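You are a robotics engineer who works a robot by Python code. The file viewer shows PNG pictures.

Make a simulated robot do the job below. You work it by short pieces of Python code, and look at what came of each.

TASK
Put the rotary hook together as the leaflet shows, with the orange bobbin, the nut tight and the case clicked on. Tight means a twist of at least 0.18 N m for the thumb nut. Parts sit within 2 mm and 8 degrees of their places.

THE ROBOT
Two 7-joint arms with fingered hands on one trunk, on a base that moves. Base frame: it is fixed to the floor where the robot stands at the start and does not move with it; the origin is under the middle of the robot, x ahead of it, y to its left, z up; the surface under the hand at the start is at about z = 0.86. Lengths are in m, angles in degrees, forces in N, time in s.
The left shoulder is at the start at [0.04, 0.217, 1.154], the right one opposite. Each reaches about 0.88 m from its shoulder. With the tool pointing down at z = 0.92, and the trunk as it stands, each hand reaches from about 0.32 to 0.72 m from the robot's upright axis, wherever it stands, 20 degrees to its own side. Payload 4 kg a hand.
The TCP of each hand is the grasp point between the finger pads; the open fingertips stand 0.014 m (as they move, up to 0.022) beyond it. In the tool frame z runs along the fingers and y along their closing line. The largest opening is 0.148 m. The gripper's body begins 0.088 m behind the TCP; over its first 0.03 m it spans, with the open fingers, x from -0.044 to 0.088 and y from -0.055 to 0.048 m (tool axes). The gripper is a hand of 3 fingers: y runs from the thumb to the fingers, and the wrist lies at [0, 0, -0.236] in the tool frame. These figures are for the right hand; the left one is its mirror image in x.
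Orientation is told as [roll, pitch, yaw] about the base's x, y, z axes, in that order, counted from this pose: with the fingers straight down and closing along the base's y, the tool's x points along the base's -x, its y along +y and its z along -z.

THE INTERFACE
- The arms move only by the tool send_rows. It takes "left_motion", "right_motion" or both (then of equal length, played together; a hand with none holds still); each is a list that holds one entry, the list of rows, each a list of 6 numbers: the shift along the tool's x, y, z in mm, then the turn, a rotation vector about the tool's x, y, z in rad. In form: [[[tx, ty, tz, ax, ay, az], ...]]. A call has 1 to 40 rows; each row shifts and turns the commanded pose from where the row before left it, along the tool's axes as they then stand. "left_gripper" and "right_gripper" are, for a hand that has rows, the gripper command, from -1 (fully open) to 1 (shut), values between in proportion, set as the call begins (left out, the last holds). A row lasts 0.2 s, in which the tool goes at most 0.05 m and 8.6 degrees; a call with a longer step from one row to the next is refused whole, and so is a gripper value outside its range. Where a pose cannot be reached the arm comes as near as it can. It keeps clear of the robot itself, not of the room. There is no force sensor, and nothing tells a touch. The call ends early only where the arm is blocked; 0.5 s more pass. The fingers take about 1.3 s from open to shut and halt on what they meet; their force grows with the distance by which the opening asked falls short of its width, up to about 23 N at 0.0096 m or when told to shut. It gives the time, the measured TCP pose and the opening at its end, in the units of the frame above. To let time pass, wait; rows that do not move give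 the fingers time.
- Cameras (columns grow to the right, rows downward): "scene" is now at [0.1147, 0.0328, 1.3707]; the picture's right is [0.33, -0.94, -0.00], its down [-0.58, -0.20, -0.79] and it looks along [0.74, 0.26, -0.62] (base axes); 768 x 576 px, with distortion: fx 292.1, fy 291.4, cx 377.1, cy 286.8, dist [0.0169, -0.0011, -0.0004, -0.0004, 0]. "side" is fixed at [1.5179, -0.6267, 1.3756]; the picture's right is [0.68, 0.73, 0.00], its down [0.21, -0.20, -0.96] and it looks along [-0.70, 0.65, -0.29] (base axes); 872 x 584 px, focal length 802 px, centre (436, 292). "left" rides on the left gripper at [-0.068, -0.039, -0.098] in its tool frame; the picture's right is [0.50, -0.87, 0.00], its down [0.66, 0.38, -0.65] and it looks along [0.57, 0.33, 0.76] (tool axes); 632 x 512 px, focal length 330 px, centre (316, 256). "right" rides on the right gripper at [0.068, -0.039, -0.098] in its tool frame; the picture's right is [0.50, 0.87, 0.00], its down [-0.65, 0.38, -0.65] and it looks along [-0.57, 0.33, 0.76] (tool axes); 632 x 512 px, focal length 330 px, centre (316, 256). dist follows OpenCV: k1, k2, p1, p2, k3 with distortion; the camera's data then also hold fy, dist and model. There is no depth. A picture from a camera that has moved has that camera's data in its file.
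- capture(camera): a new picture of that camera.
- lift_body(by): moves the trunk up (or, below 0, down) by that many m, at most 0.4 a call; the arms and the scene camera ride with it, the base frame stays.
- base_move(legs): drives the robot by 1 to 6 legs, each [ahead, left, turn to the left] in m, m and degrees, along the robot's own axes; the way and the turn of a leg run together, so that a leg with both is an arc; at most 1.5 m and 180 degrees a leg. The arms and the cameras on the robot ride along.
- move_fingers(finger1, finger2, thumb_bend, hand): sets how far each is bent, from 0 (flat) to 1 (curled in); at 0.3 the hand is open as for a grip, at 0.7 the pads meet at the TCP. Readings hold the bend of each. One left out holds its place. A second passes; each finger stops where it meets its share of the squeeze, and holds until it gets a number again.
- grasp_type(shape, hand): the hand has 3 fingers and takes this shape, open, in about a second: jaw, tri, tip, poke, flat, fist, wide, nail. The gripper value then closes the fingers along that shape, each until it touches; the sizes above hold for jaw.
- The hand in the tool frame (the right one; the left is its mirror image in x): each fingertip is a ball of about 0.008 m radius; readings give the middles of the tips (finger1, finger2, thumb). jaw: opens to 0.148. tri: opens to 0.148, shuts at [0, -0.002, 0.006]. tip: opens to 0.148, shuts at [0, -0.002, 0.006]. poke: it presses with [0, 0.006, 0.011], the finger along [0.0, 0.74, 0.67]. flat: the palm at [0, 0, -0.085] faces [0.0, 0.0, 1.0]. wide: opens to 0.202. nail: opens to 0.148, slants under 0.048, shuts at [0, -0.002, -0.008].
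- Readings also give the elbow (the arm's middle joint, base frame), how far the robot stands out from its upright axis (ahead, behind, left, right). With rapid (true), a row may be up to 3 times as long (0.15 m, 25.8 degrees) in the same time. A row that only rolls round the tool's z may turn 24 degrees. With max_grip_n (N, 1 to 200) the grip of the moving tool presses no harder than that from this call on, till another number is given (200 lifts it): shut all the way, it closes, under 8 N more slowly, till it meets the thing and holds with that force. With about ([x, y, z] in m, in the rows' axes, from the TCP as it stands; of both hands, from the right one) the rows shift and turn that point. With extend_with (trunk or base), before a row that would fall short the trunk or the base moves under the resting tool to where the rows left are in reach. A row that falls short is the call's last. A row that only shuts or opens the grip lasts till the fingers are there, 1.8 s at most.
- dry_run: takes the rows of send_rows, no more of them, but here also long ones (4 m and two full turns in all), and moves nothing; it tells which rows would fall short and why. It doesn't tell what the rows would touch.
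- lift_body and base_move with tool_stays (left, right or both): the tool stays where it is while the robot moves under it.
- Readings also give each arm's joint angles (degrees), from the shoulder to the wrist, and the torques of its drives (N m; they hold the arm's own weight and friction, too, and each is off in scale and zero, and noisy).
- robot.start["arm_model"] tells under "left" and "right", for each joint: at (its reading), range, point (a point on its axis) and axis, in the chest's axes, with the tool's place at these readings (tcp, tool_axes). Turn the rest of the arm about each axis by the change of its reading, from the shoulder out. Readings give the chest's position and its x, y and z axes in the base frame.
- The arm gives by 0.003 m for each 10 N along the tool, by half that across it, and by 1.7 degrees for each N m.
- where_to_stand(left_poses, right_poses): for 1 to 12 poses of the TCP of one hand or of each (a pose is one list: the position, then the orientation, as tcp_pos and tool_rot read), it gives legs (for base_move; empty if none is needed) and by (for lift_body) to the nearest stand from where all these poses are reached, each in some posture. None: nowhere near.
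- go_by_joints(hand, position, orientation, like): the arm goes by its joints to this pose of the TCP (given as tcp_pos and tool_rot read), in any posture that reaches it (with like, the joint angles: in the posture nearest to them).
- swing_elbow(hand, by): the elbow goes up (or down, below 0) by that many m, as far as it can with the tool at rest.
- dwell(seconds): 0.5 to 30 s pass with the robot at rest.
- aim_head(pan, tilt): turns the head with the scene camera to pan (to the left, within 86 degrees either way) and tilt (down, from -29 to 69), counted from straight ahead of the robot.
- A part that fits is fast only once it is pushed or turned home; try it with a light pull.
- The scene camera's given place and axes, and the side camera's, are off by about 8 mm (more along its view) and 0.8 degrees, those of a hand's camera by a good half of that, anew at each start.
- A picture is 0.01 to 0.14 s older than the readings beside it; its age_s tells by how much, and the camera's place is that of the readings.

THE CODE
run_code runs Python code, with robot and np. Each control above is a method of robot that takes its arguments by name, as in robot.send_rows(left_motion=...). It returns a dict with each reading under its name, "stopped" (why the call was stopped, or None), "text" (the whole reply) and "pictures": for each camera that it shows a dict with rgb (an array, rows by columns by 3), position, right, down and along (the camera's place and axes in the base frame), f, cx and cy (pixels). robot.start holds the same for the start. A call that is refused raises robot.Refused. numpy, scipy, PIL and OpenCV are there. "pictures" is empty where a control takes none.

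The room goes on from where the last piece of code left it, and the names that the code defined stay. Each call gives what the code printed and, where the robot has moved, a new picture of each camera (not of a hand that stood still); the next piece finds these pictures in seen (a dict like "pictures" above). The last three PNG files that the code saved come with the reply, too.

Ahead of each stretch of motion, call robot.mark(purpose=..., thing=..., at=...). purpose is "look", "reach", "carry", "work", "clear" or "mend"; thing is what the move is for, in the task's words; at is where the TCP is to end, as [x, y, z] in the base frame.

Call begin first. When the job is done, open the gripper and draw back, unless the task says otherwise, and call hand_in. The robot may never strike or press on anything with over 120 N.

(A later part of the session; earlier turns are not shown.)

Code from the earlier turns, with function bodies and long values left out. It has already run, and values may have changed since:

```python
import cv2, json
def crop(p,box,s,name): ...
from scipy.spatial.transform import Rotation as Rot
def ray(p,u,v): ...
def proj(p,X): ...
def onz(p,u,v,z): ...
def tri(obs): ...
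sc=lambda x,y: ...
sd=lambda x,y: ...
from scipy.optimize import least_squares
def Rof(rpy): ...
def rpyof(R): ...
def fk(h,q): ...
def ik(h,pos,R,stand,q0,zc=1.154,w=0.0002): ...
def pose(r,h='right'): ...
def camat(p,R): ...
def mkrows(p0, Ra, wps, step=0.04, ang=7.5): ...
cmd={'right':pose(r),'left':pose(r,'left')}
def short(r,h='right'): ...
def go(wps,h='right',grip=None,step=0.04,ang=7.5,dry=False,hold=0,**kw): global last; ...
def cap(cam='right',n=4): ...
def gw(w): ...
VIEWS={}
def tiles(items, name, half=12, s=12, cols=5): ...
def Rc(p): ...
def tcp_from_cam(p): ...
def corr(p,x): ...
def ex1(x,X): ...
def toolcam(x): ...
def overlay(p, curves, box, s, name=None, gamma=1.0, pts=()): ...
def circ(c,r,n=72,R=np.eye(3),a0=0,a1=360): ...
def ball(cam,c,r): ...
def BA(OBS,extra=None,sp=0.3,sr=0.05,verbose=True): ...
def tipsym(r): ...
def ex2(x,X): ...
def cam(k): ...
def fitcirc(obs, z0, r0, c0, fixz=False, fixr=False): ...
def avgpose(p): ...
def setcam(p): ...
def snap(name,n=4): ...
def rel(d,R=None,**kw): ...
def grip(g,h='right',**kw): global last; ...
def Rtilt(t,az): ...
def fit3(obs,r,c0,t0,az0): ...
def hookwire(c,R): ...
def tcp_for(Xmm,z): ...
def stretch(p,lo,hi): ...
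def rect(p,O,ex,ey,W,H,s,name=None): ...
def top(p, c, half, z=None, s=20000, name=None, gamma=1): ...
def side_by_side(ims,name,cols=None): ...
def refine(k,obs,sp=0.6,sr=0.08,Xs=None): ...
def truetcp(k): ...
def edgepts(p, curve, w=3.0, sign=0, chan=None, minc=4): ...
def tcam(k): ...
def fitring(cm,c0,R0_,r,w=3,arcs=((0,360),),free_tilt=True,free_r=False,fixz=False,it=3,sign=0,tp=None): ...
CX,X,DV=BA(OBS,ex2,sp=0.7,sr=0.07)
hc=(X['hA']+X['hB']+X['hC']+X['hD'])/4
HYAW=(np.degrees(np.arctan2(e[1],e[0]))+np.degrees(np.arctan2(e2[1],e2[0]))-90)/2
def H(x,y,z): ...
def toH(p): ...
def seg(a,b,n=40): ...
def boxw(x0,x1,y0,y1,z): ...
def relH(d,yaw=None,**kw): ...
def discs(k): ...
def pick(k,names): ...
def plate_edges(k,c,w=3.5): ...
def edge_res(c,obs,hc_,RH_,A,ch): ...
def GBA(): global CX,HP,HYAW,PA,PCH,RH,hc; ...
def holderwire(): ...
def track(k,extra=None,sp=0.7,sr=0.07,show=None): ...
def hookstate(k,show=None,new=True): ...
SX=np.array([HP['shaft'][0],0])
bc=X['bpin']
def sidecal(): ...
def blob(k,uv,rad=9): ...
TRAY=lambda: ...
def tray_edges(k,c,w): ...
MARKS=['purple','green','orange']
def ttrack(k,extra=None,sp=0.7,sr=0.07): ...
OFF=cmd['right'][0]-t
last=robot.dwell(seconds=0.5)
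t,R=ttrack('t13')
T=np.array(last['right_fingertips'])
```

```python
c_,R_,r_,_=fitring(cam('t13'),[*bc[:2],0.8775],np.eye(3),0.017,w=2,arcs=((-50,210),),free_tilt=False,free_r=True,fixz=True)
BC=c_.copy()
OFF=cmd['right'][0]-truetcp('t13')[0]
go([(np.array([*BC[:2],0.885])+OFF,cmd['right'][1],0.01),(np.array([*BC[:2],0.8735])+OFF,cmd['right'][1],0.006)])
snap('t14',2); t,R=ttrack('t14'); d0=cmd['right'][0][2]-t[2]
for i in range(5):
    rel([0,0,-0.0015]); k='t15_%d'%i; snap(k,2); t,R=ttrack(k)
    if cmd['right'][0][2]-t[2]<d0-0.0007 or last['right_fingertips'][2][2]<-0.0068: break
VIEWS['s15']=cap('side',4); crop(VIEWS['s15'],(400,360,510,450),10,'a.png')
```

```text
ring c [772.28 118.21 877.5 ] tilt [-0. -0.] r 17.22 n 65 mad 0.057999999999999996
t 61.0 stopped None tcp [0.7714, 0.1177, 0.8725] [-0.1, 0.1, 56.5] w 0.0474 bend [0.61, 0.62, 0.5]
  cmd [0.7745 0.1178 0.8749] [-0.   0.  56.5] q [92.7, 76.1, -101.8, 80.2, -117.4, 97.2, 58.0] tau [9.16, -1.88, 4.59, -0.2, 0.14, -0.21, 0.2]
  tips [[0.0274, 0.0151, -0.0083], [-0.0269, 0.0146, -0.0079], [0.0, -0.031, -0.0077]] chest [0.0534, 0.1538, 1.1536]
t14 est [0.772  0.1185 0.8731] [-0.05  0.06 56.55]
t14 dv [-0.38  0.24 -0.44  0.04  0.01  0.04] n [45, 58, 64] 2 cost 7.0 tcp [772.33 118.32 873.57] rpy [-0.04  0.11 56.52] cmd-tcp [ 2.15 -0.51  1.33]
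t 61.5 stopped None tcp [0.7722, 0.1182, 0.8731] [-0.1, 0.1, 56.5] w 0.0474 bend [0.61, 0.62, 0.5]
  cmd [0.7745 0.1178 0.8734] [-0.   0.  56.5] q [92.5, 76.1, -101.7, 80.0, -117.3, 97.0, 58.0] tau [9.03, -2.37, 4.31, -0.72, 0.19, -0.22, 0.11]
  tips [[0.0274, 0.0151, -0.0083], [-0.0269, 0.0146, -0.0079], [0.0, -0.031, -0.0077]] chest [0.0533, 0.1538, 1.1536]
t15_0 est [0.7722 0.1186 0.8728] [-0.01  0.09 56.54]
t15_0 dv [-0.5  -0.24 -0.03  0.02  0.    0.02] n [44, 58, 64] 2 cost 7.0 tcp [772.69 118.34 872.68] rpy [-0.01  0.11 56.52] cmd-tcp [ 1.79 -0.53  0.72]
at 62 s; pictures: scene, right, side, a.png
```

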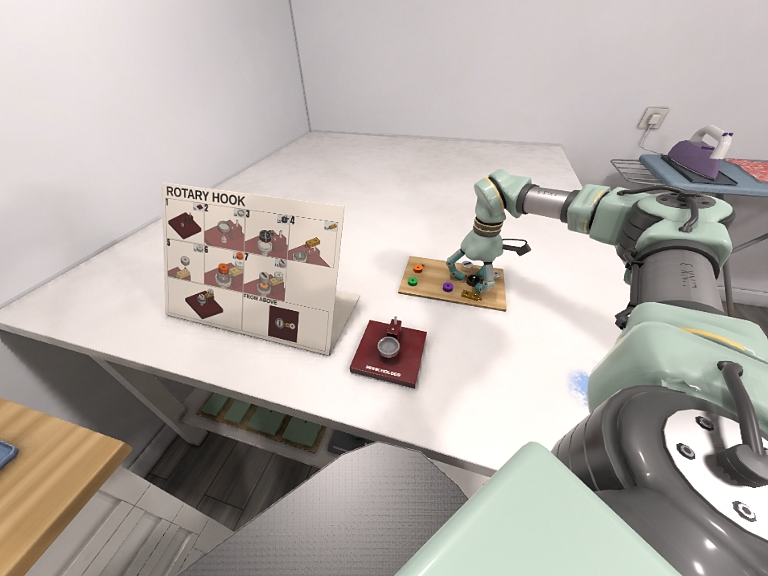

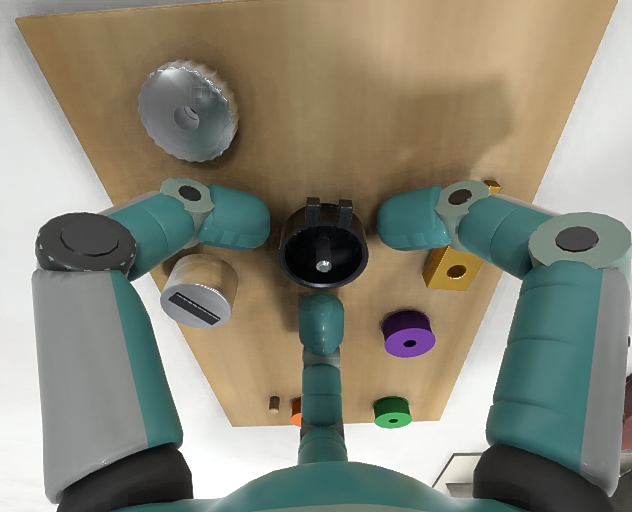

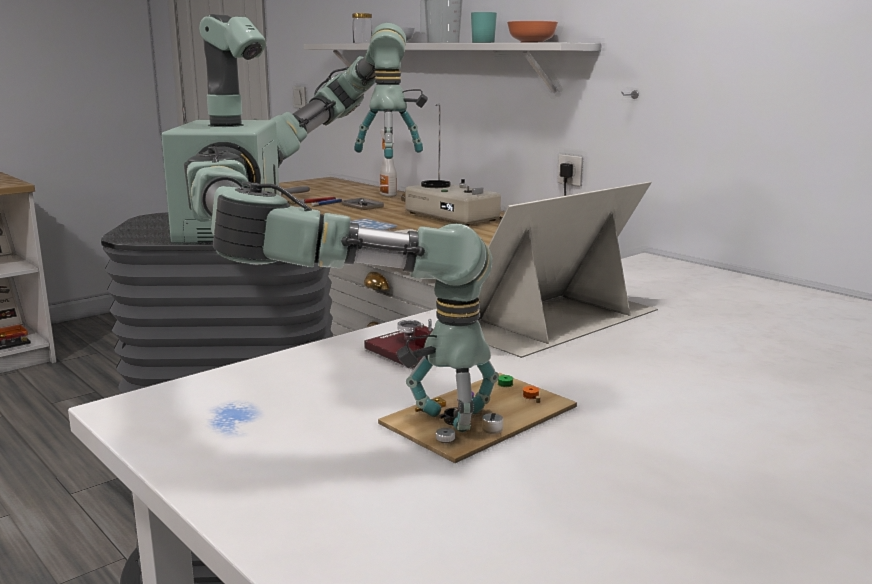

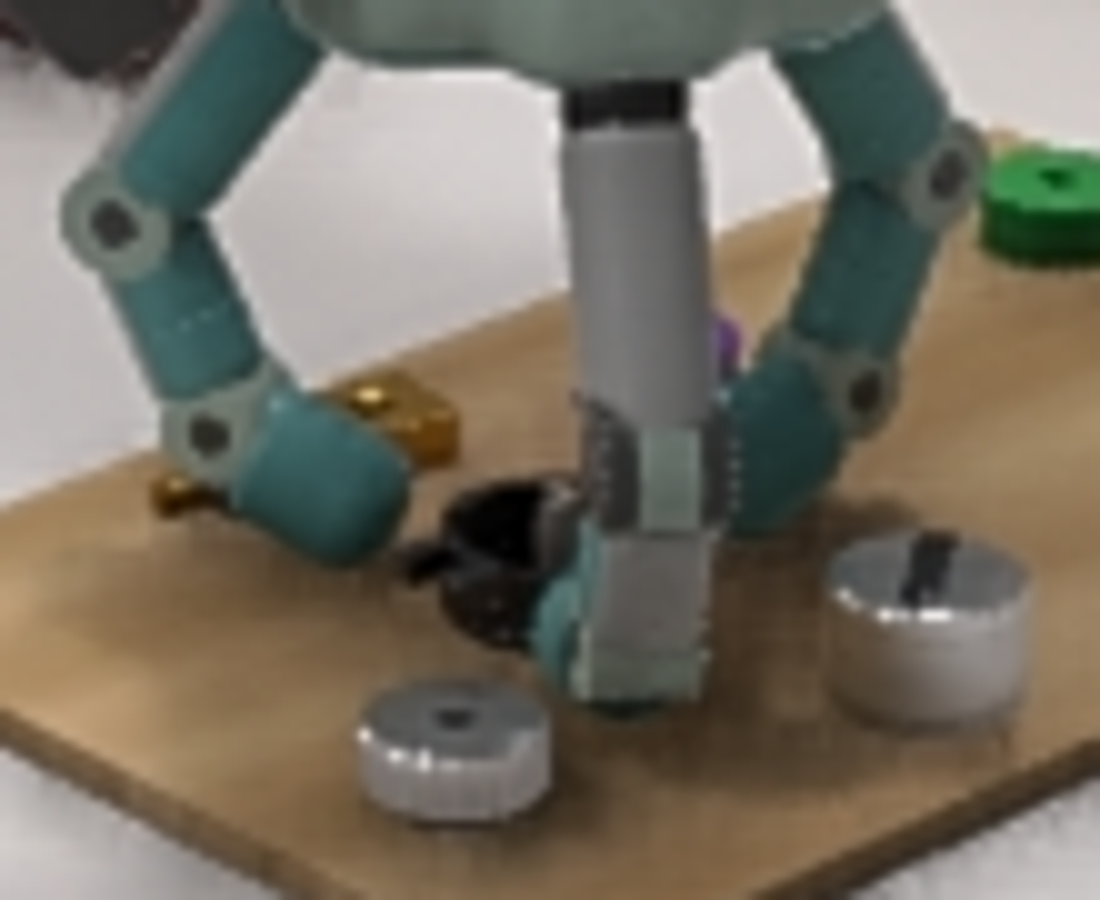

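```python
def disc(k,uv):
    g=VIEWS[k]['rgb'].astype(float).sum(2); u,v=uv
    w=g[v-14:v+15,u-16:u+17]; th=(np.percentile(w,15)+np.percentile(w,80))/2
    n,lab=cv2.connectedComponents((w<th).astype(np.uint8)); m=lab==lab[14,16]; yy,xx=np.nonzero(m); return np.round([xx.mean()+u-16,yy.mean()+v-14],1)
for i in range(1,6):
    rel([0,0,-0.002]); k='t15_%d'%i; snap(k,2); t,R=ttrack(k); print('  discs',disc(k,(188,192)),disc(k,(460,197)))
    if cmd['right'][0][2]-t[2]<d0-0.0016: break
VIEWS['s15']=cap('side',4); crop(VIEWS['s15'],(400,360,510,450),10,'a.png')
```

```text
t 62.1 stopped None tcp [0.7722, 0.1178, 0.8716] [-0.1, 0.1, 56.5] w 0.0474 bend [0.61, 0.62, 0.5]
  cmd [0.7745 0.1178 0.8714] [-0.   0.  56.5] q [92.2, 76.1, -101.7, 80.1, -117.2, 96.6, 58.1] tau [9.01, -1.52, 4.48, -0.44, 0.17, -0.23, 0.2]
  tips [[0.0274, 0.0151, -0.0083], [-0.0269, 0.0146, -0.0079], [0.0, -0.031, -0.0077]] chest [0.0533, 0.1538, 1.1536]
t15_1 est [0.7721 0.1174 0.872 ] [ 0.05  0.09 56.53]
t15_1 dv [-0.15 -0.61  1.27  0.04  0.01 -0.02] n [45, 57, 65] 2 cost 8.9 tcp [772.27 117.73 870.54] rpy [ 0.02  0.13 56.56] cmd-tcp [2.21 0.08 0.86]
  discs [189.5 192.9] [459.2 196.5]
t 62.5 stopped None tcp [0.7724, 0.118, 0.8696] [-0.1, 0.1, 56.5] w 0.0474 bend [0.61, 0.62, 0.5]
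  cmd [0.7745 0.1178 0.8694] [-0.   0.  56.5] q [91.9, 76.1, -101.7, 80.0, -117.0, 96.3, 58.2] tau [9.01, -2.47, 4.3, -1.08, 0.19, -0.22, 0.17]
  tips [[0.0274, 0.0151, -0.0083], [-0.0269, 0.0146, -0.0079], [0.0, -0.031, -0.0077]] chest [0.0533, 0.1538, 1.1536]
t15_2 est [0.7727 0.1182 0.8692] [-0.01  0.08 56.55]
t15_2 dv [ 0.14 -0.46  0.16  0.05  0.01  0.05] n [46, 57, 65] 2 cost 8.0 tcp [772.51 117.85 868.75] rpy [ 0.    0.15 56.52] cmd-tcp [ 1.97 -0.04  0.66]
  discs [189.5 192.9] [459.2 196.5]
t 62.9 stopped None tcp [0.7724, 0.1181, 0.8681] [-0.1, 0.1, 56.5] w 0.0475 bend [0.61, 0.62, 0.5]
  cmd [0.7745 0.1178 0.8674] [-0.   0.  56.5] q [91.7, 76.0, -101.6, 79.8, -116.9, 96.0, 58.3] tau [8.25, -2.25, 3.61, -0.88, 0.18, -0.27, 0.1]
  tips [[0.0274, 0.0151, -0.0083], [-0.0269, 0.0146, -0.0079], [0.0, -0.031, -0.0077]] chest [0.0531, 0.1538, 1.1536]
t15_3 est [0.7723 0.1176 0.8689] [-0.01  0.07 56.53]
t15_3 dv [-0.48 -0.61  1.    0.04  0.    0.03] n [45, 57, 63] 2 cost 8.0 tcp [772.76 117.72 867.64] rpy [-0.01  0.12 56.51] cmd-tcp [ 1.72  0.09 -0.24]
  discs [189.6 193. ] [459.5 196.5]
t 63.7 stopped None tcp [0.772, 0.1184, 0.8676] [0.1, -0.1, 56.6] w 0.0475 bend [0.62, 0.62, 0.5]
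  cmd [0.7745 0.1178 0.8654] [-0.  -0.  56.5] q [91.5, 76.0, -101.5, 79.9, -116.8, 95.7, 58.4] tau [6.78, -2.4, 2.31, -0.43, 0.45, 0.01, 0.08]
  tips [[0.0268, 0.0146, -0.0085], [-0.0269, 0.0146, -0.0079], [0.0, -0.031, -0.0077]] chest [0.0523, 0.1533, 1.1543]
t15_4 est [0.7725 0.1177 0.8676] [ 0.01 -0.14 56.6 ]
t15_4 dv [ 0.09 -0.17  0.22  0.1  -0.01  0.03] n [44, 58, 63] 2 cost 8.2 tcp [772.45 117.55 867.2 ] rpy [-0.03 -0.04 56.57] cmd-tcp [ 2.03  0.26 -1.8 ]
  discs [188.1 192.3] [459.5 196.3]
at 64 s; pictures: scene, right, side, a.png
```

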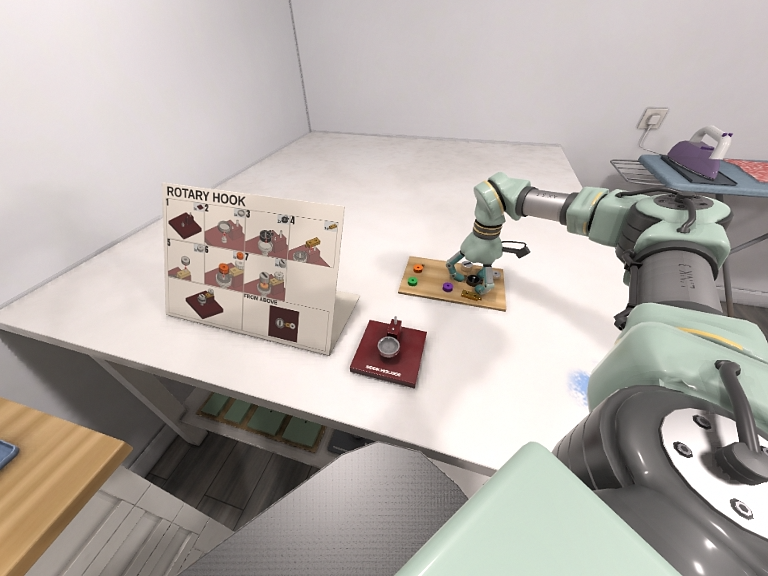

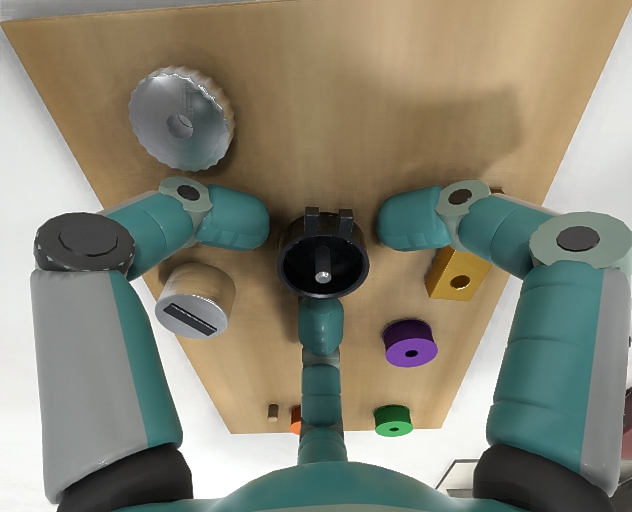

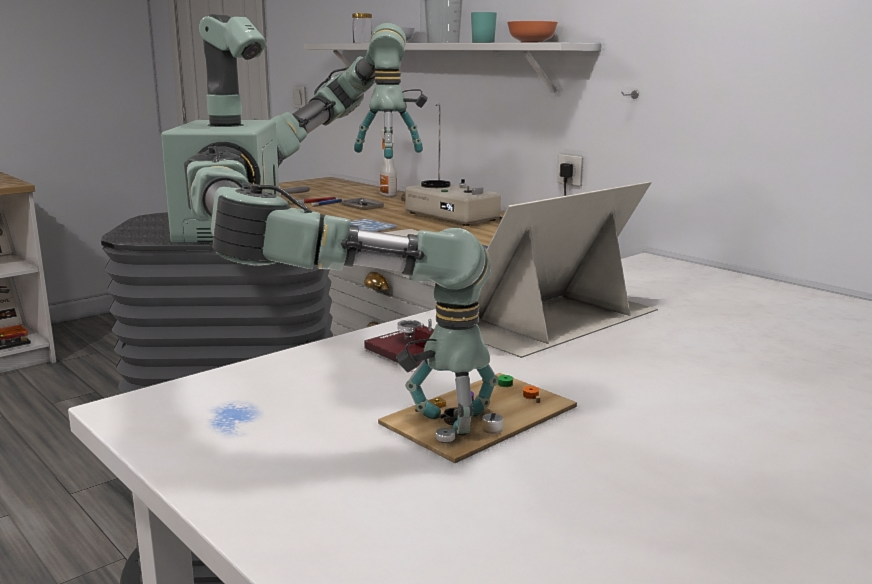

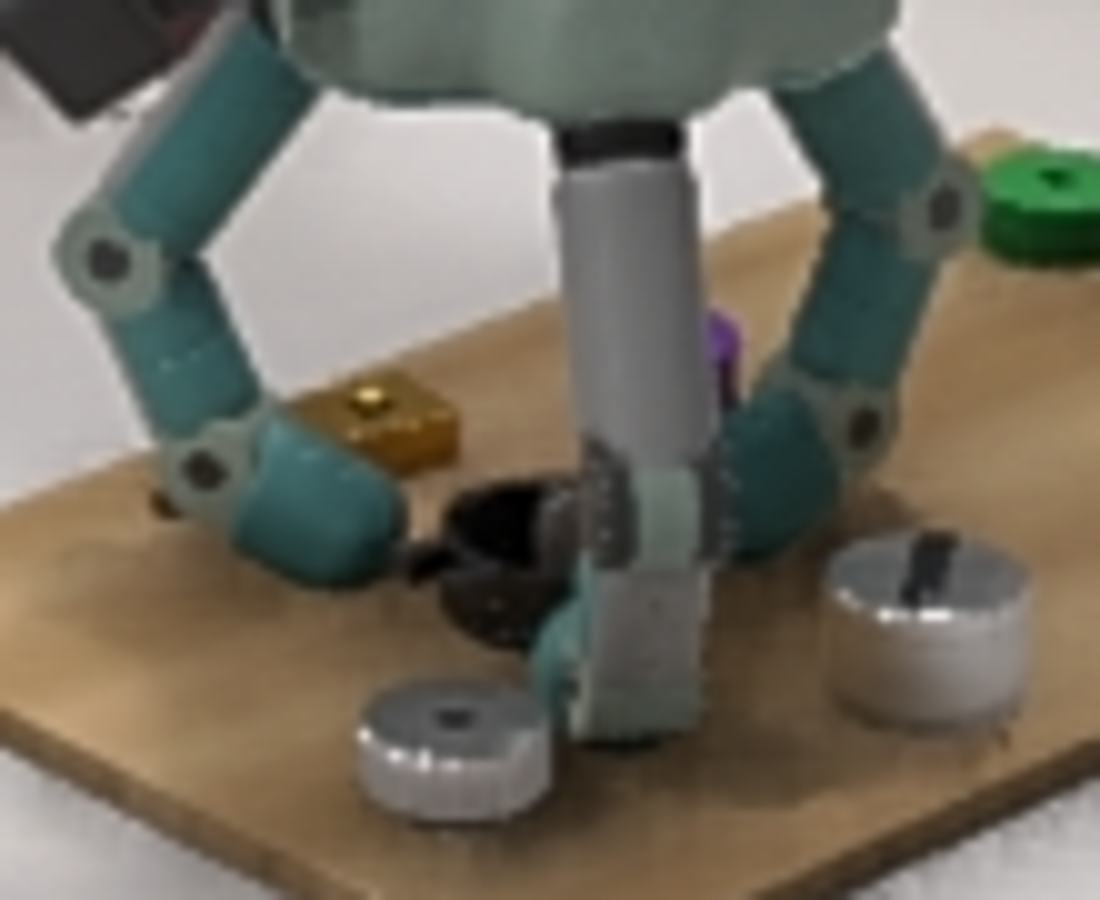

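```python
rel([0,0,0.0025])
grip(gw(0.028),max_grip_n=6)
pa=snap('t16',2); ttrack('t16')
robot.mark(purpose="carry",thing="basket",at=H(SX[0],0,33).round(4).tolist())
rel([0,0,0.009],step=0.0045)
pb=snap('t17',3); ttrack('t17'); sb=cap('side',3)
side_by_side([overlay(q,[],(216,160,426,340),3.6,gamma=0.6) for q in(pa,pb)],'a.png')
crop(sb,(400,360,510,450),10,'b.png')
```

```text
t 64.3 stopped None tcp [0.7724, 0.1183, 0.868] [0.1, 0.0, 56.6] w 0.0477 bend [0.61, 0.62, 0.5]
  cmd [0.7745 0.1178 0.8679] [-0.  -0.  56.5] q [91.6, 76.0, -101.5, 79.7, -116.9, 96.0, 58.2] tau [8.97, -1.84, 3.54, 0.01, 0.19, -0.06, 0.12]
  tips [[0.0268, 0.0155, -0.0071], [-0.0256, 0.0145, -0.0081], [0.0, -0.031, -0.0077]] chest [0.0527, 0.1525, 1.1541]
t 65.2 stopped None tcp [0.772, 0.1186, 0.8677] [0.0, 0.0, 56.6] w 0.034 bend [0.65, 0.66, 0.55]
  cmd [0.7745 0.1178 0.8679] [-0.  -0.  56.5] q [91.6, 76.0, -101.6, 79.9, -116.9, 96.0, 58.3] tau [8.55, -1.75, 3.54, -0.57, 0.19, -0.19, 0.19]
  tips [[0.0219, 0.0129, -0.0077], [-0.0205, 0.0117, -0.0071], [-0.0001, -0.0243, -0.0076]] chest [0.0526, 0.1526, 1.1541]
t16 est [0.772  0.1179 0.8679] [ 0.01  0.03 56.64]
t16 dv [-0.33 -0.17  0.39  0.07 -0.03  0.04] n [43, 52, 61] 2 cost 9.0 tcp [772.45 117.87 867.41] rpy [-0.02  0.09 56.58] cmd-tcp [ 2.03 -0.06  0.49]
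t 66.1 stopped None tcp [0.771, 0.1178, 0.8757] [0.1, 0.0, 56.6] w 0.0316 bend [0.67, 0.67, 0.55]
  cmd [0.7745 0.1178 0.8769] [-0.   0.  56.5] q [92.7, 76.3, -101.4, 80.3, -117.6, 97.7, 57.8] tau [10.08, -1.65, 4.41, -0.74, 0.06, -0.08, 0.06]
  tips [[0.0207, 0.0126, -0.0095], [-0.0199, 0.0106, -0.009], [-0.0004, -0.0218, -0.0083]] chest [0.053, 0.1526, 1.1541]
t17 est [0.7718 0.1185 0.8764] [ 0.1   0.03 56.65]
t17 dv [-0.16 -0.99  0.35  0.1  -0.04  0.07] n [45, 56, 64] 2 cost 8.4 tcp [771.98 117.82 875.34] rpy [ 0.05  0.12 56.58] cmd-tcp [ 2.5  -0.01  1.57]
at 66 s; pictures: scene, right, side, a.png, b.png
```

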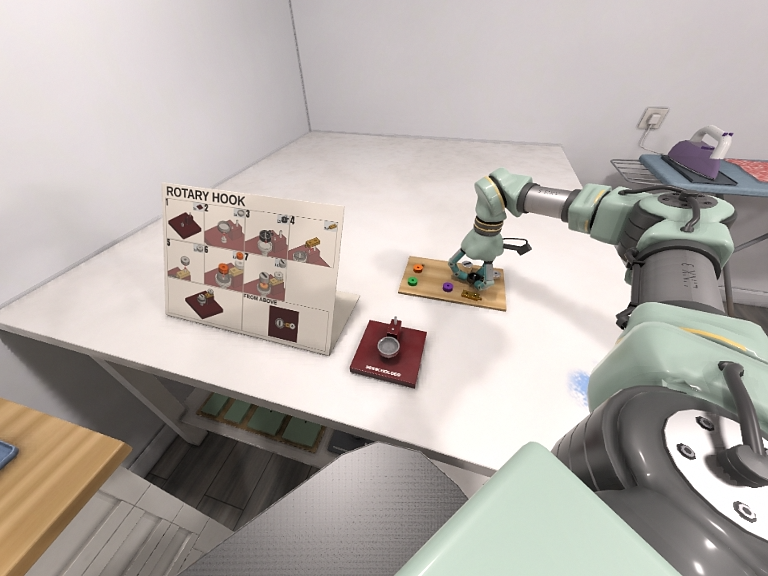

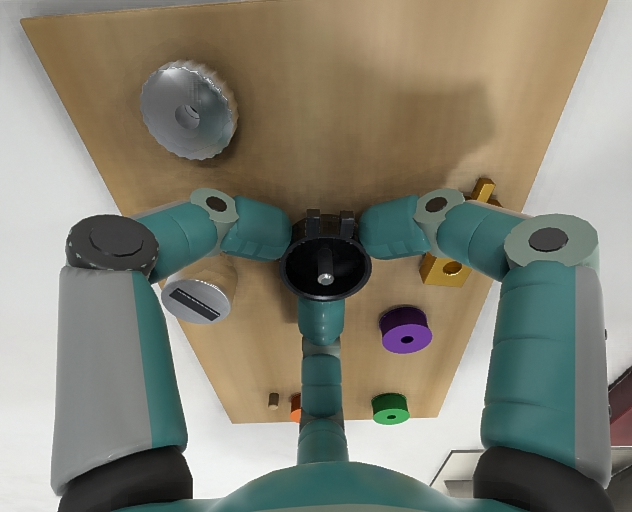

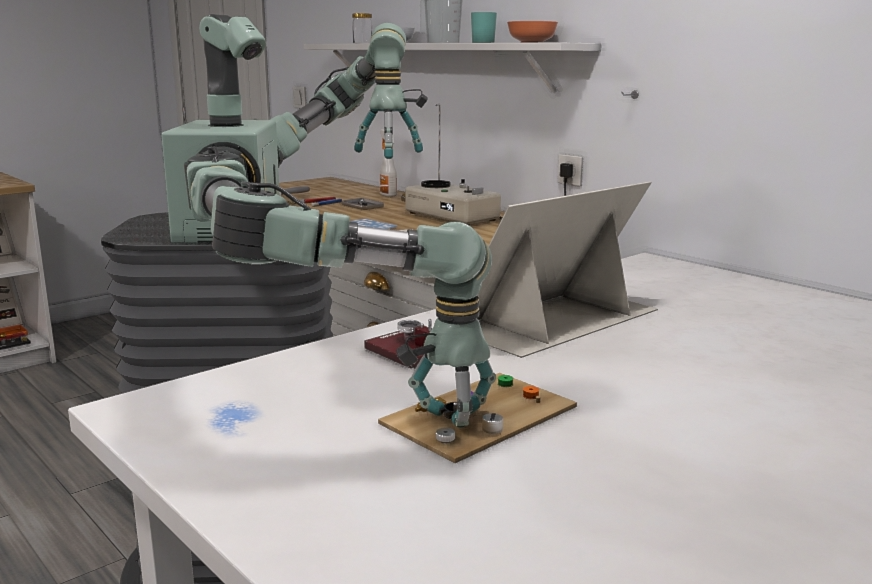

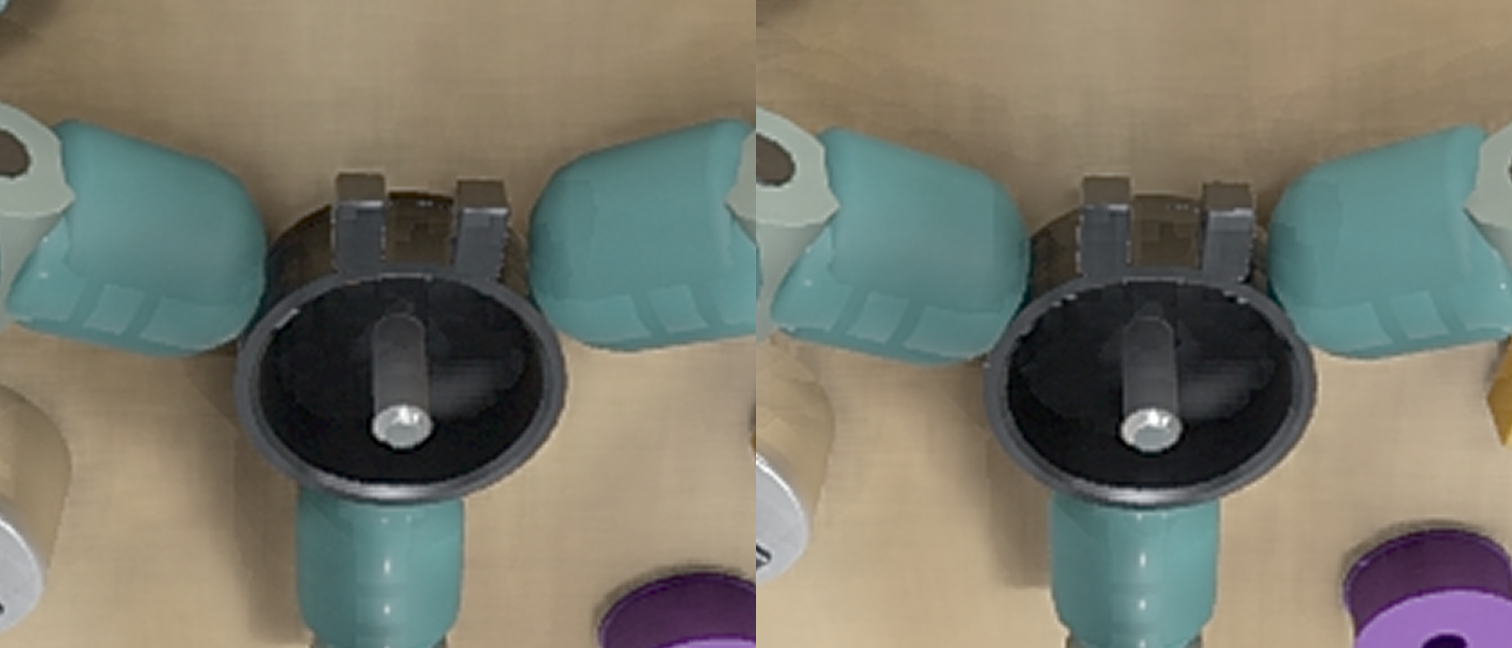

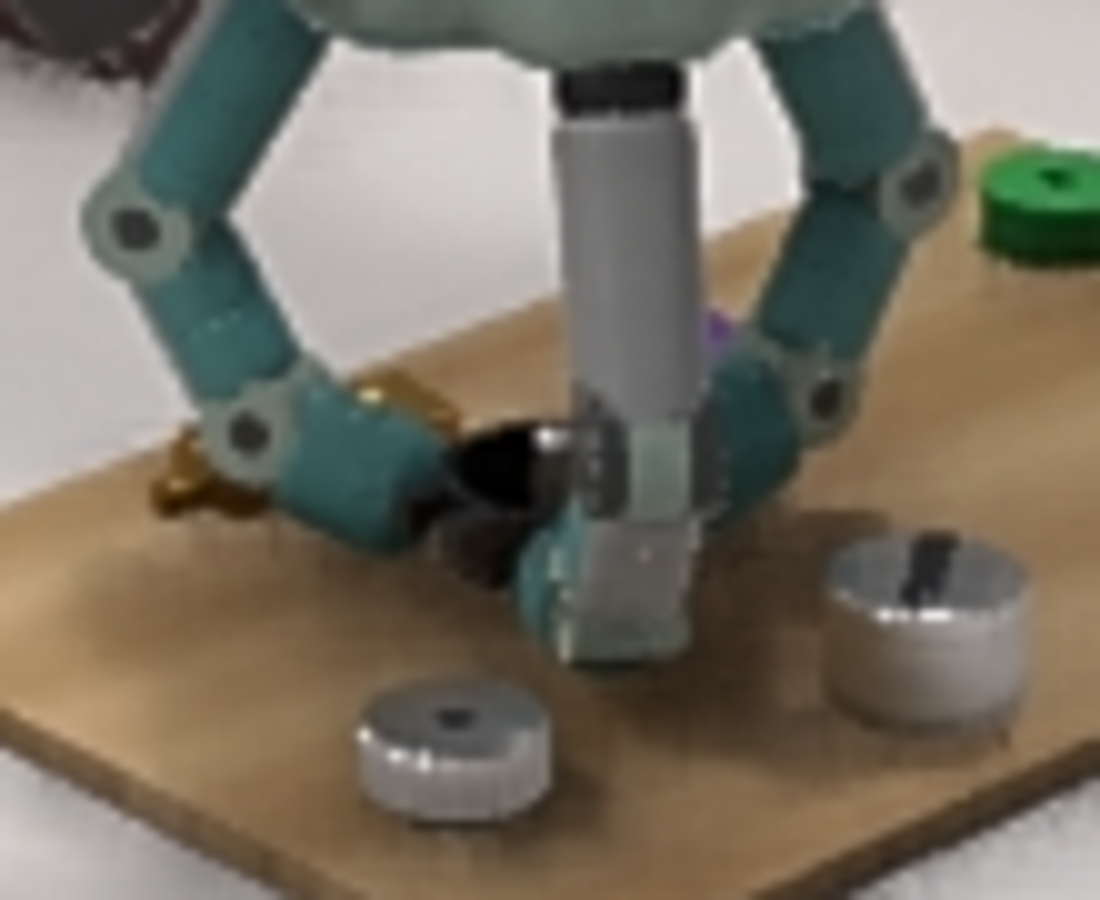

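```python
# radius and height of the basket from the free views
for k in('t7','t11','t13','t14','t15_2'):
    for z in(0.8775,):
        c_,R_,r_,pts=fitring(cam(k),[*BC[:2],z],np.eye(3),0.0171,w=2,arcs=((-50,215),) if k!='t7' else ((-60,110),(200,230)),free_tilt=False,free_r=True,fixz=True)
def baskwire(c,R,az):
    Rz=R@Rot.from_euler('z',az,degrees=True).as_matrix(); up=R[:,2]
    W=[(circ(c,0.0171,R=R),'yellow'),(circ(c+up*0.0055,0.0018,R=R),'red'),(circ(c-up*0.013,0.0171,R=R),'cyan')]
    for s_ in(1,-1): W.append((c+np.array([[16.8,3.6*s_,0],[24,3.6*s_,0],[24,7.6*s_,0],[15.5,7.6*s_,0]])/1000@Rz.T,'lime'))
    return W
t,R=truetcp('t17')
c_,R_,r_,pts=fitring(cam('t17'),[0.7722,0.1182,0.8862],np.eye(3),0.0171,w=3,arcs=((-50,215),))
a=overlay(cam('t17'),baskwire(c_,R_,-97.5),(270,195,380,310),7,None,0.5,pts)
b=overlay(cam('t15_2'),baskwire(np.array([0.7723,0.1182,0.8775]),np.eye(3),-97.5),(270,195,380,310),7,None,0.5)
side_by_side([a,b],'a.png')
print('in hand',R.T@(c_-t)*1000)
```

```text
ring c [772.74 117.31 877.5 ] tilt [ 0. -0.] r 17.24 n 51 mad 0.032
ring c [772.3  117.92 877.5 ] tilt [-0. -0.] r 17.22 n 67 mad 0.043000000000000003
ring c [772.29 118.22 877.5 ] tilt [-0. -0.] r 17.2 n 67 mad 0.052000000000000005
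ring c [772.3  118.18 877.5 ] tilt [-0. -0.] r 17.26 n 60 mad 0.051000000000000004
ring c [772.36 118.41 877.5 ] tilt [ 0. -0.] r 17.26 n 53 mad 0.053000000000000005
ring c [771.14 118.02 886.89] tilt [0.3  0.02] r 17.1 n 61 mad 0.048
in hand [  0.3265   0.8253 -11.5538]
at 66 s; pictures: a.png
```

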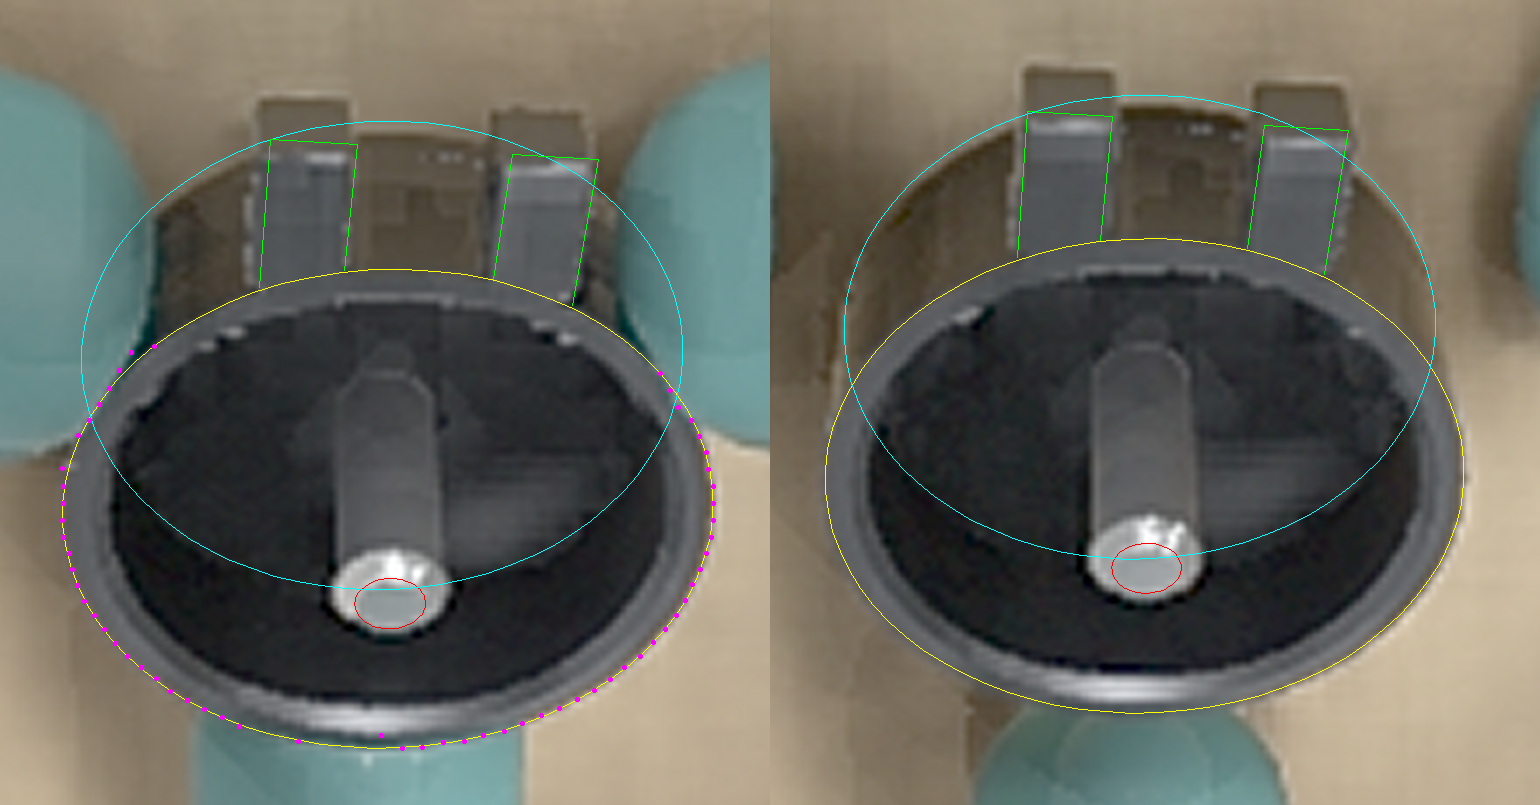

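```python
BK=[R.T@(c_-t)]
c0=cmd['right'][0].copy(); Rt=Rof([0,0,151.8])
OFF=np.array([0.0015,0,0.001])
tgt=H(SX[0],0,0)-Rt@BK[0]; tgt[2]=hc[2]+0.047
go([(c0+[0,0,0.016],cmd['right'][1],0.008),(c0+[-0.01,0.005,0.05],Rof([0,0,62]),0.018),([0.72,0.145,0.955],Rof([0,0,76]),0.025),([0.52,0.26,0.962],Rof([0,0,140]),0.03),(tgt+OFF+[0,0,0.025],Rof([0,0,150]),0.02),(tgt+OFF,Rt,0.013)],ang=8)
def baskstate(k,az=HYAW,show='a.png',new=True):
    if new: snap(k,3)
    t,R=track(k)
    c,Rr,r_,pts=fitring(cam(k),t+R@BK[0],np.eye(3),0.0171,w=3,arcs=((35,325),)); BK[0]=R.T@(c-t)
    bot=toH(c-Rr[:,2]*0.013); print('  in hand',(BK[0]*1000).round(2),'rim',toH(c).round(2),'bottom',bot.round(2),'cmdH',toH(cmd['right'][0]).round(2))
    overlay(cam(k),baskwire(c,Rr,az)+[(circ(H(SX[0],0,30),0.0212),'magenta'),(seg(H(0,0,31),H(50,0,31),2),'white')],(256,140,396,320),6,show,0.5,pts)
    return bot
bot=baskstate('h13')
```

```text
t 71.1 stopped None tcp [0.489, 0.2738, 0.9228] [0.2, 0.1, 151.9] w 0.0316 bend [0.67, 0.67, 0.55]
  cmd [0.4928 0.2755 0.924 ] [ -0.    0.  151.8] q [98.7, 58.3, -99.5, 130.0, -120.2, 103.3, 27.3] tau [10.91, -2.23, 3.44, -1.13, 0.03, -0.28, 0.12]
  tips [[0.0207, 0.0126, -0.0095], [-0.0199, 0.0106, -0.009], [-0.0004, -0.0218, -0.0083]] chest [0.0519, 0.1545, 1.1524]
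h13 est [0.4895 0.2752 0.9235] [  0.25   0.08 151.88]
h13 dv [-0.43 -0.91 -0.05  0.01 -0.01 -0.04] n [19, 41, 45] cost 2.7 tcpH [-16.01   1.06  46.92] rpy [  0.22   0.08 151.9 ]
ring c [489.56 274.89 933.88] tilt [-0.04  0.76] r 17.1 n 69 mad 0.038000000000000006
  in hand [ -0.26   1.06 -10.94] rim [-16.72   0.28  57.86] bottom [-16.89   0.27  44.86] cmdH [-13.47   0.91  48.  ]
at 71 s; pictures: scene, right, side, a.png
```

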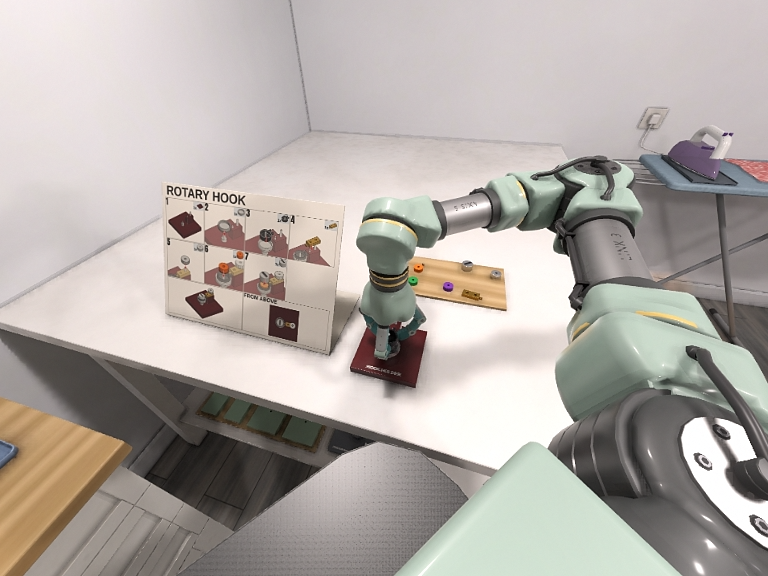

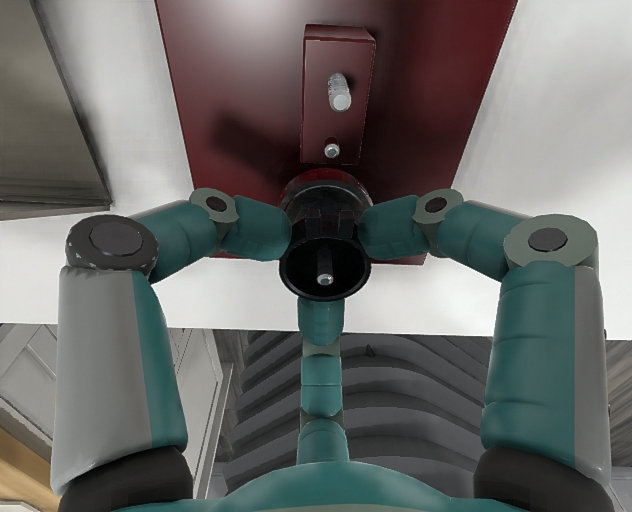

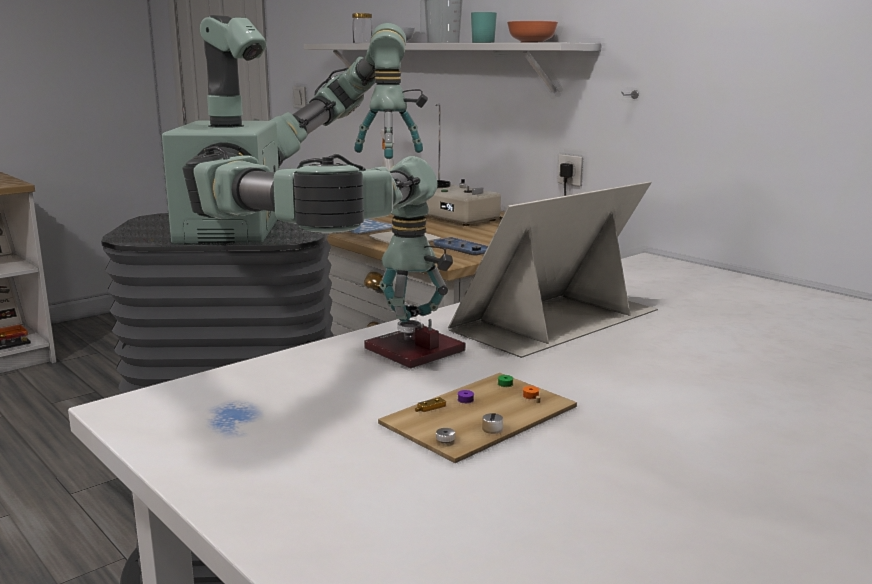

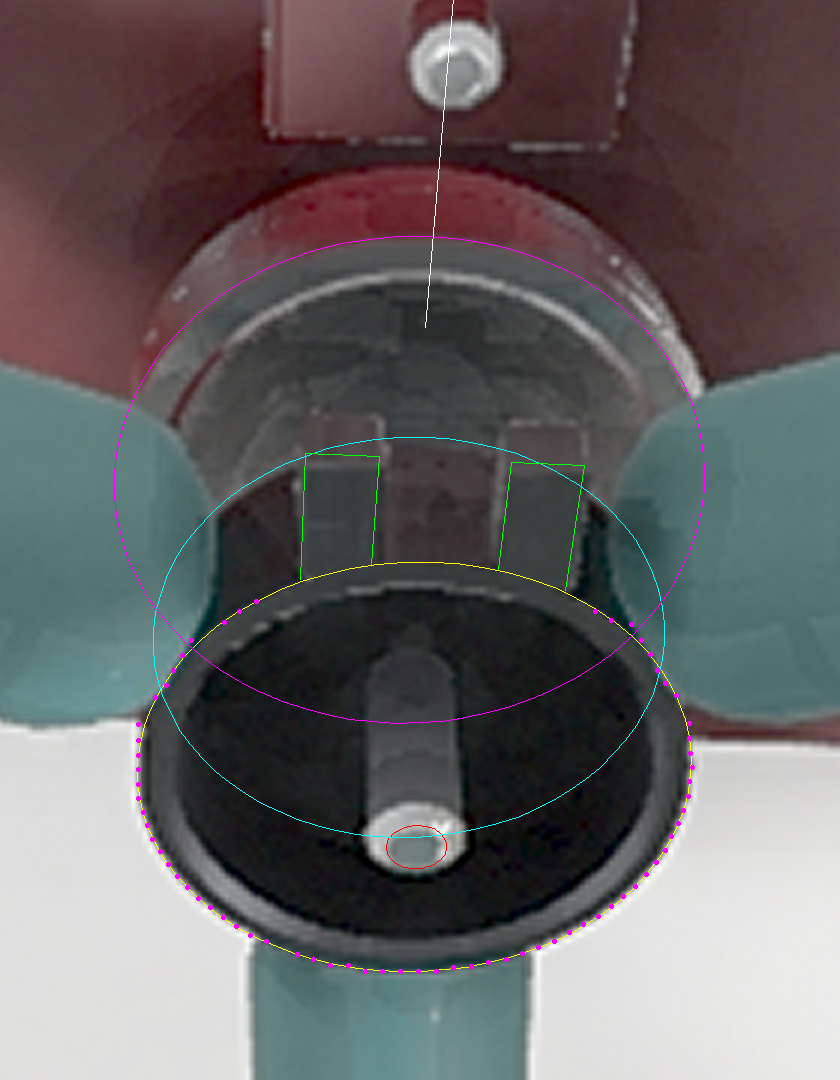

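```python
relH([1.55,-0.4,-11.5],step=0.006)
bot=baskstate('h14')
```

```text
t 72.1 stopped None tcp [0.4932, 0.2739, 0.9113] [0.2, 0.0, 151.9] w 0.0315 bend [0.67, 0.67, 0.55]
  cmd [0.4944 0.275  0.9125] [ -0.    0.  151.8] q [97.2, 58.5, -100.1, 129.8, -121.4, 102.1, 27.7] tau [10.53, -1.96, 3.77, -0.24, 0.02, -0.19, 0.23]
  tips [[0.0207, 0.0126, -0.0095], [-0.0204, 0.0122, -0.0088], [-0.0004, -0.0218, -0.0083]] chest [0.0519, 0.1544, 1.1524]
h14 est [0.4925 0.2744 0.9113] [  0.23   0.02 151.87]
h14 dv [-0.55  0.35 -0.01 -0.01 -0.   -0.02] n [41, 46, 41] cost 2.0 tcpH [-14.03   0.38  35.56] rpy [  0.22  -0.   151.89]
ring c [491.66 274.   922.68] tilt [-0.07  0.61] r 17.1 n 69 mad 0.057999999999999996
  in hand [ -0.07   1.15 -11.11] rim [-14.6   -0.57  46.67] bottom [-14.74  -0.59  33.67] cmdH [-11.92   0.51  36.5 ]
at 72 s; pictures: scene, right, side, a.png
```

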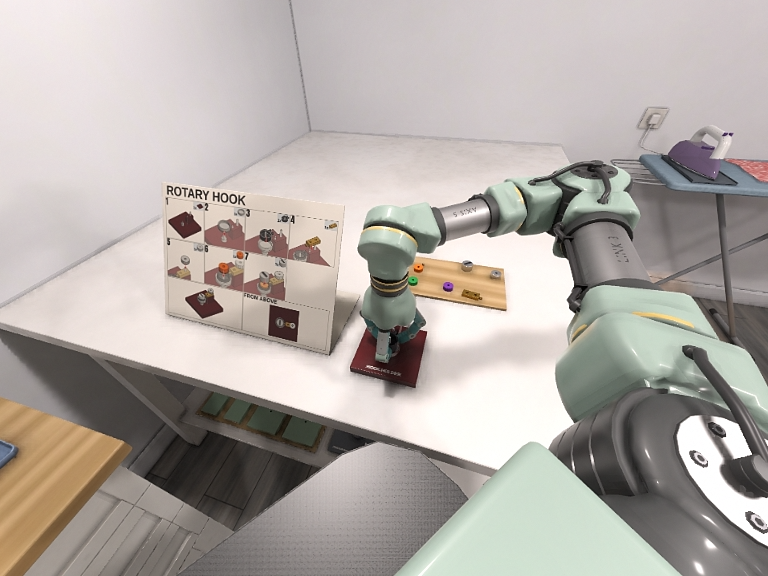

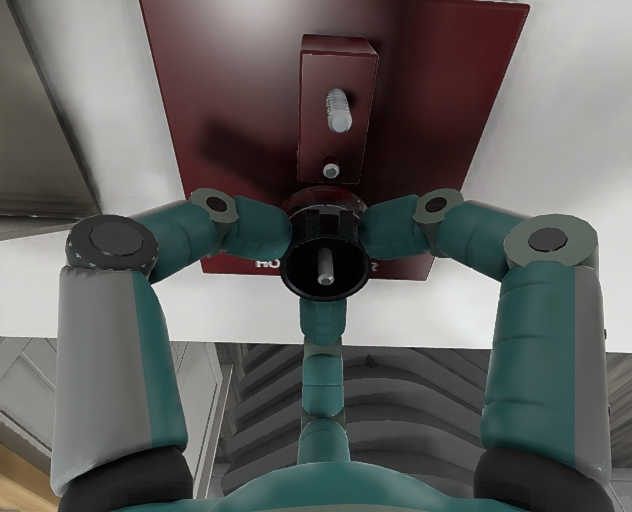

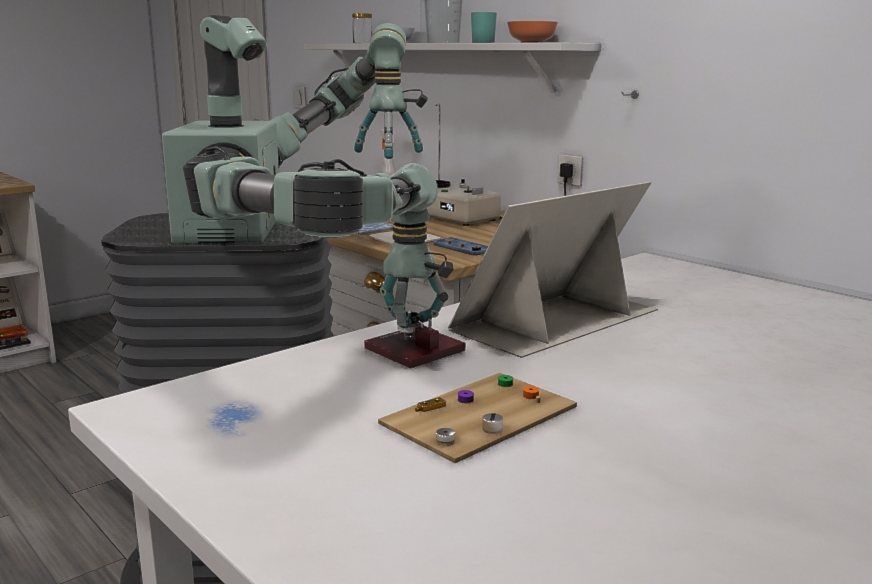

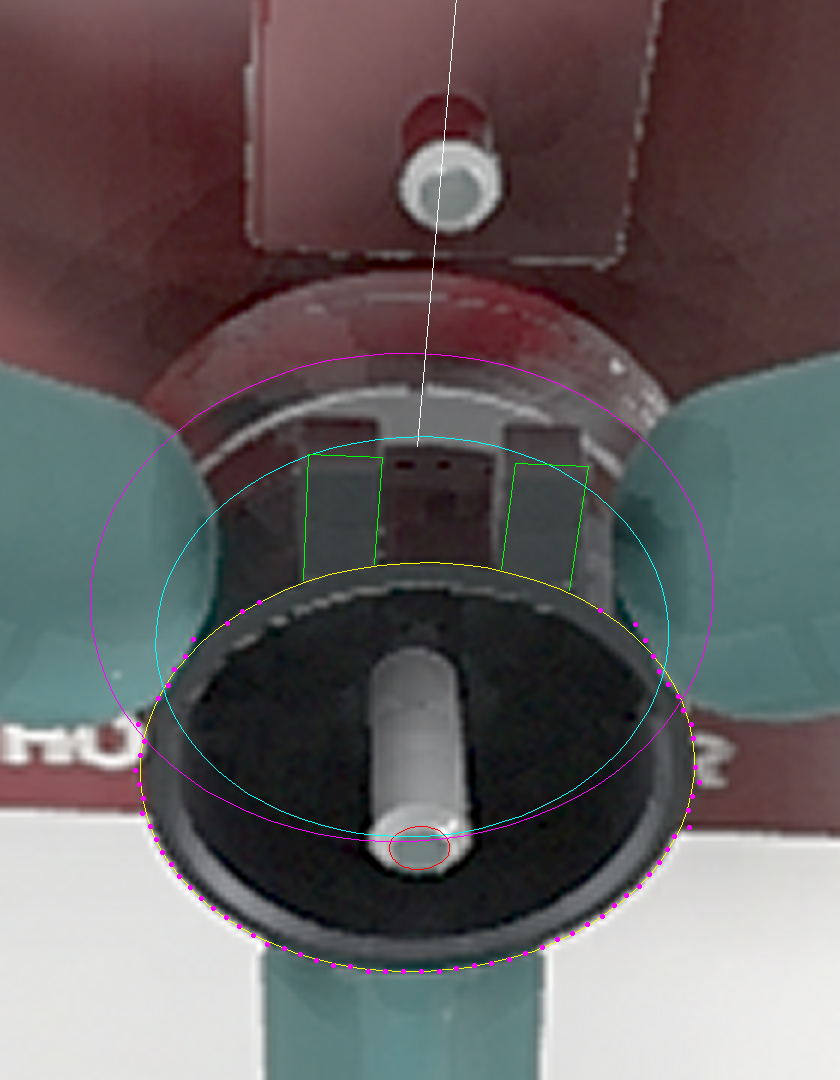

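```python
relH([-0.3,0.35,-4.2],step=0.0025)
bot=baskstate('h15'); print(disc('h15',(216,204)),disc('h15',(436,205)),disc('h14',(216,204)),disc('h14',(436,205)))
```

```text
t 72.9 stopped None tcp [0.4925, 0.2753, 0.9073] [0.2, 0.1, 151.9] w 0.0315 bend [0.67, 0.67, 0.55]
  cmd [0.4941 0.2754 0.9083] [ -0.    0.  151.8] q [96.6, 58.4, -100.3, 129.6, -121.8, 101.7, 27.8] tau [10.56, -1.9, 3.68, -0.49, 0.07, -0.2, 0.13]
  tips [[0.0207, 0.0126, -0.0095], [-0.0204, 0.0122, -0.0088], [-0.0004, -0.0218, -0.0083]] chest [0.0519, 0.1545, 1.1524]
h15 est [0.4929 0.2754 0.9073] [  0.23   0.09 151.86]
h15 dv [ 0.07  0.27  0.04 -0.01  0.01 -0.03] n [41, 46, 39] cost 2.0 tcpH [-13.66   0.79  31.5 ] rpy [  0.22   0.07 151.89]
ring c [492.24 274.39 918.86] tilt [0.01 0.41] r 17.1 n 68 mad 0.06999999999999999
  in hand [  0.13   1.07 -11.34] rim [-14.02  -0.17  42.85] bottom [-14.12  -0.17  29.85] cmdH [-12.22   0.86  32.3 ]
[216.3 203.9] [435.5 204.4] [216.3 203.9] [435.4 204.3]
at 73 s; pictures: scene, right, side, a.png
```

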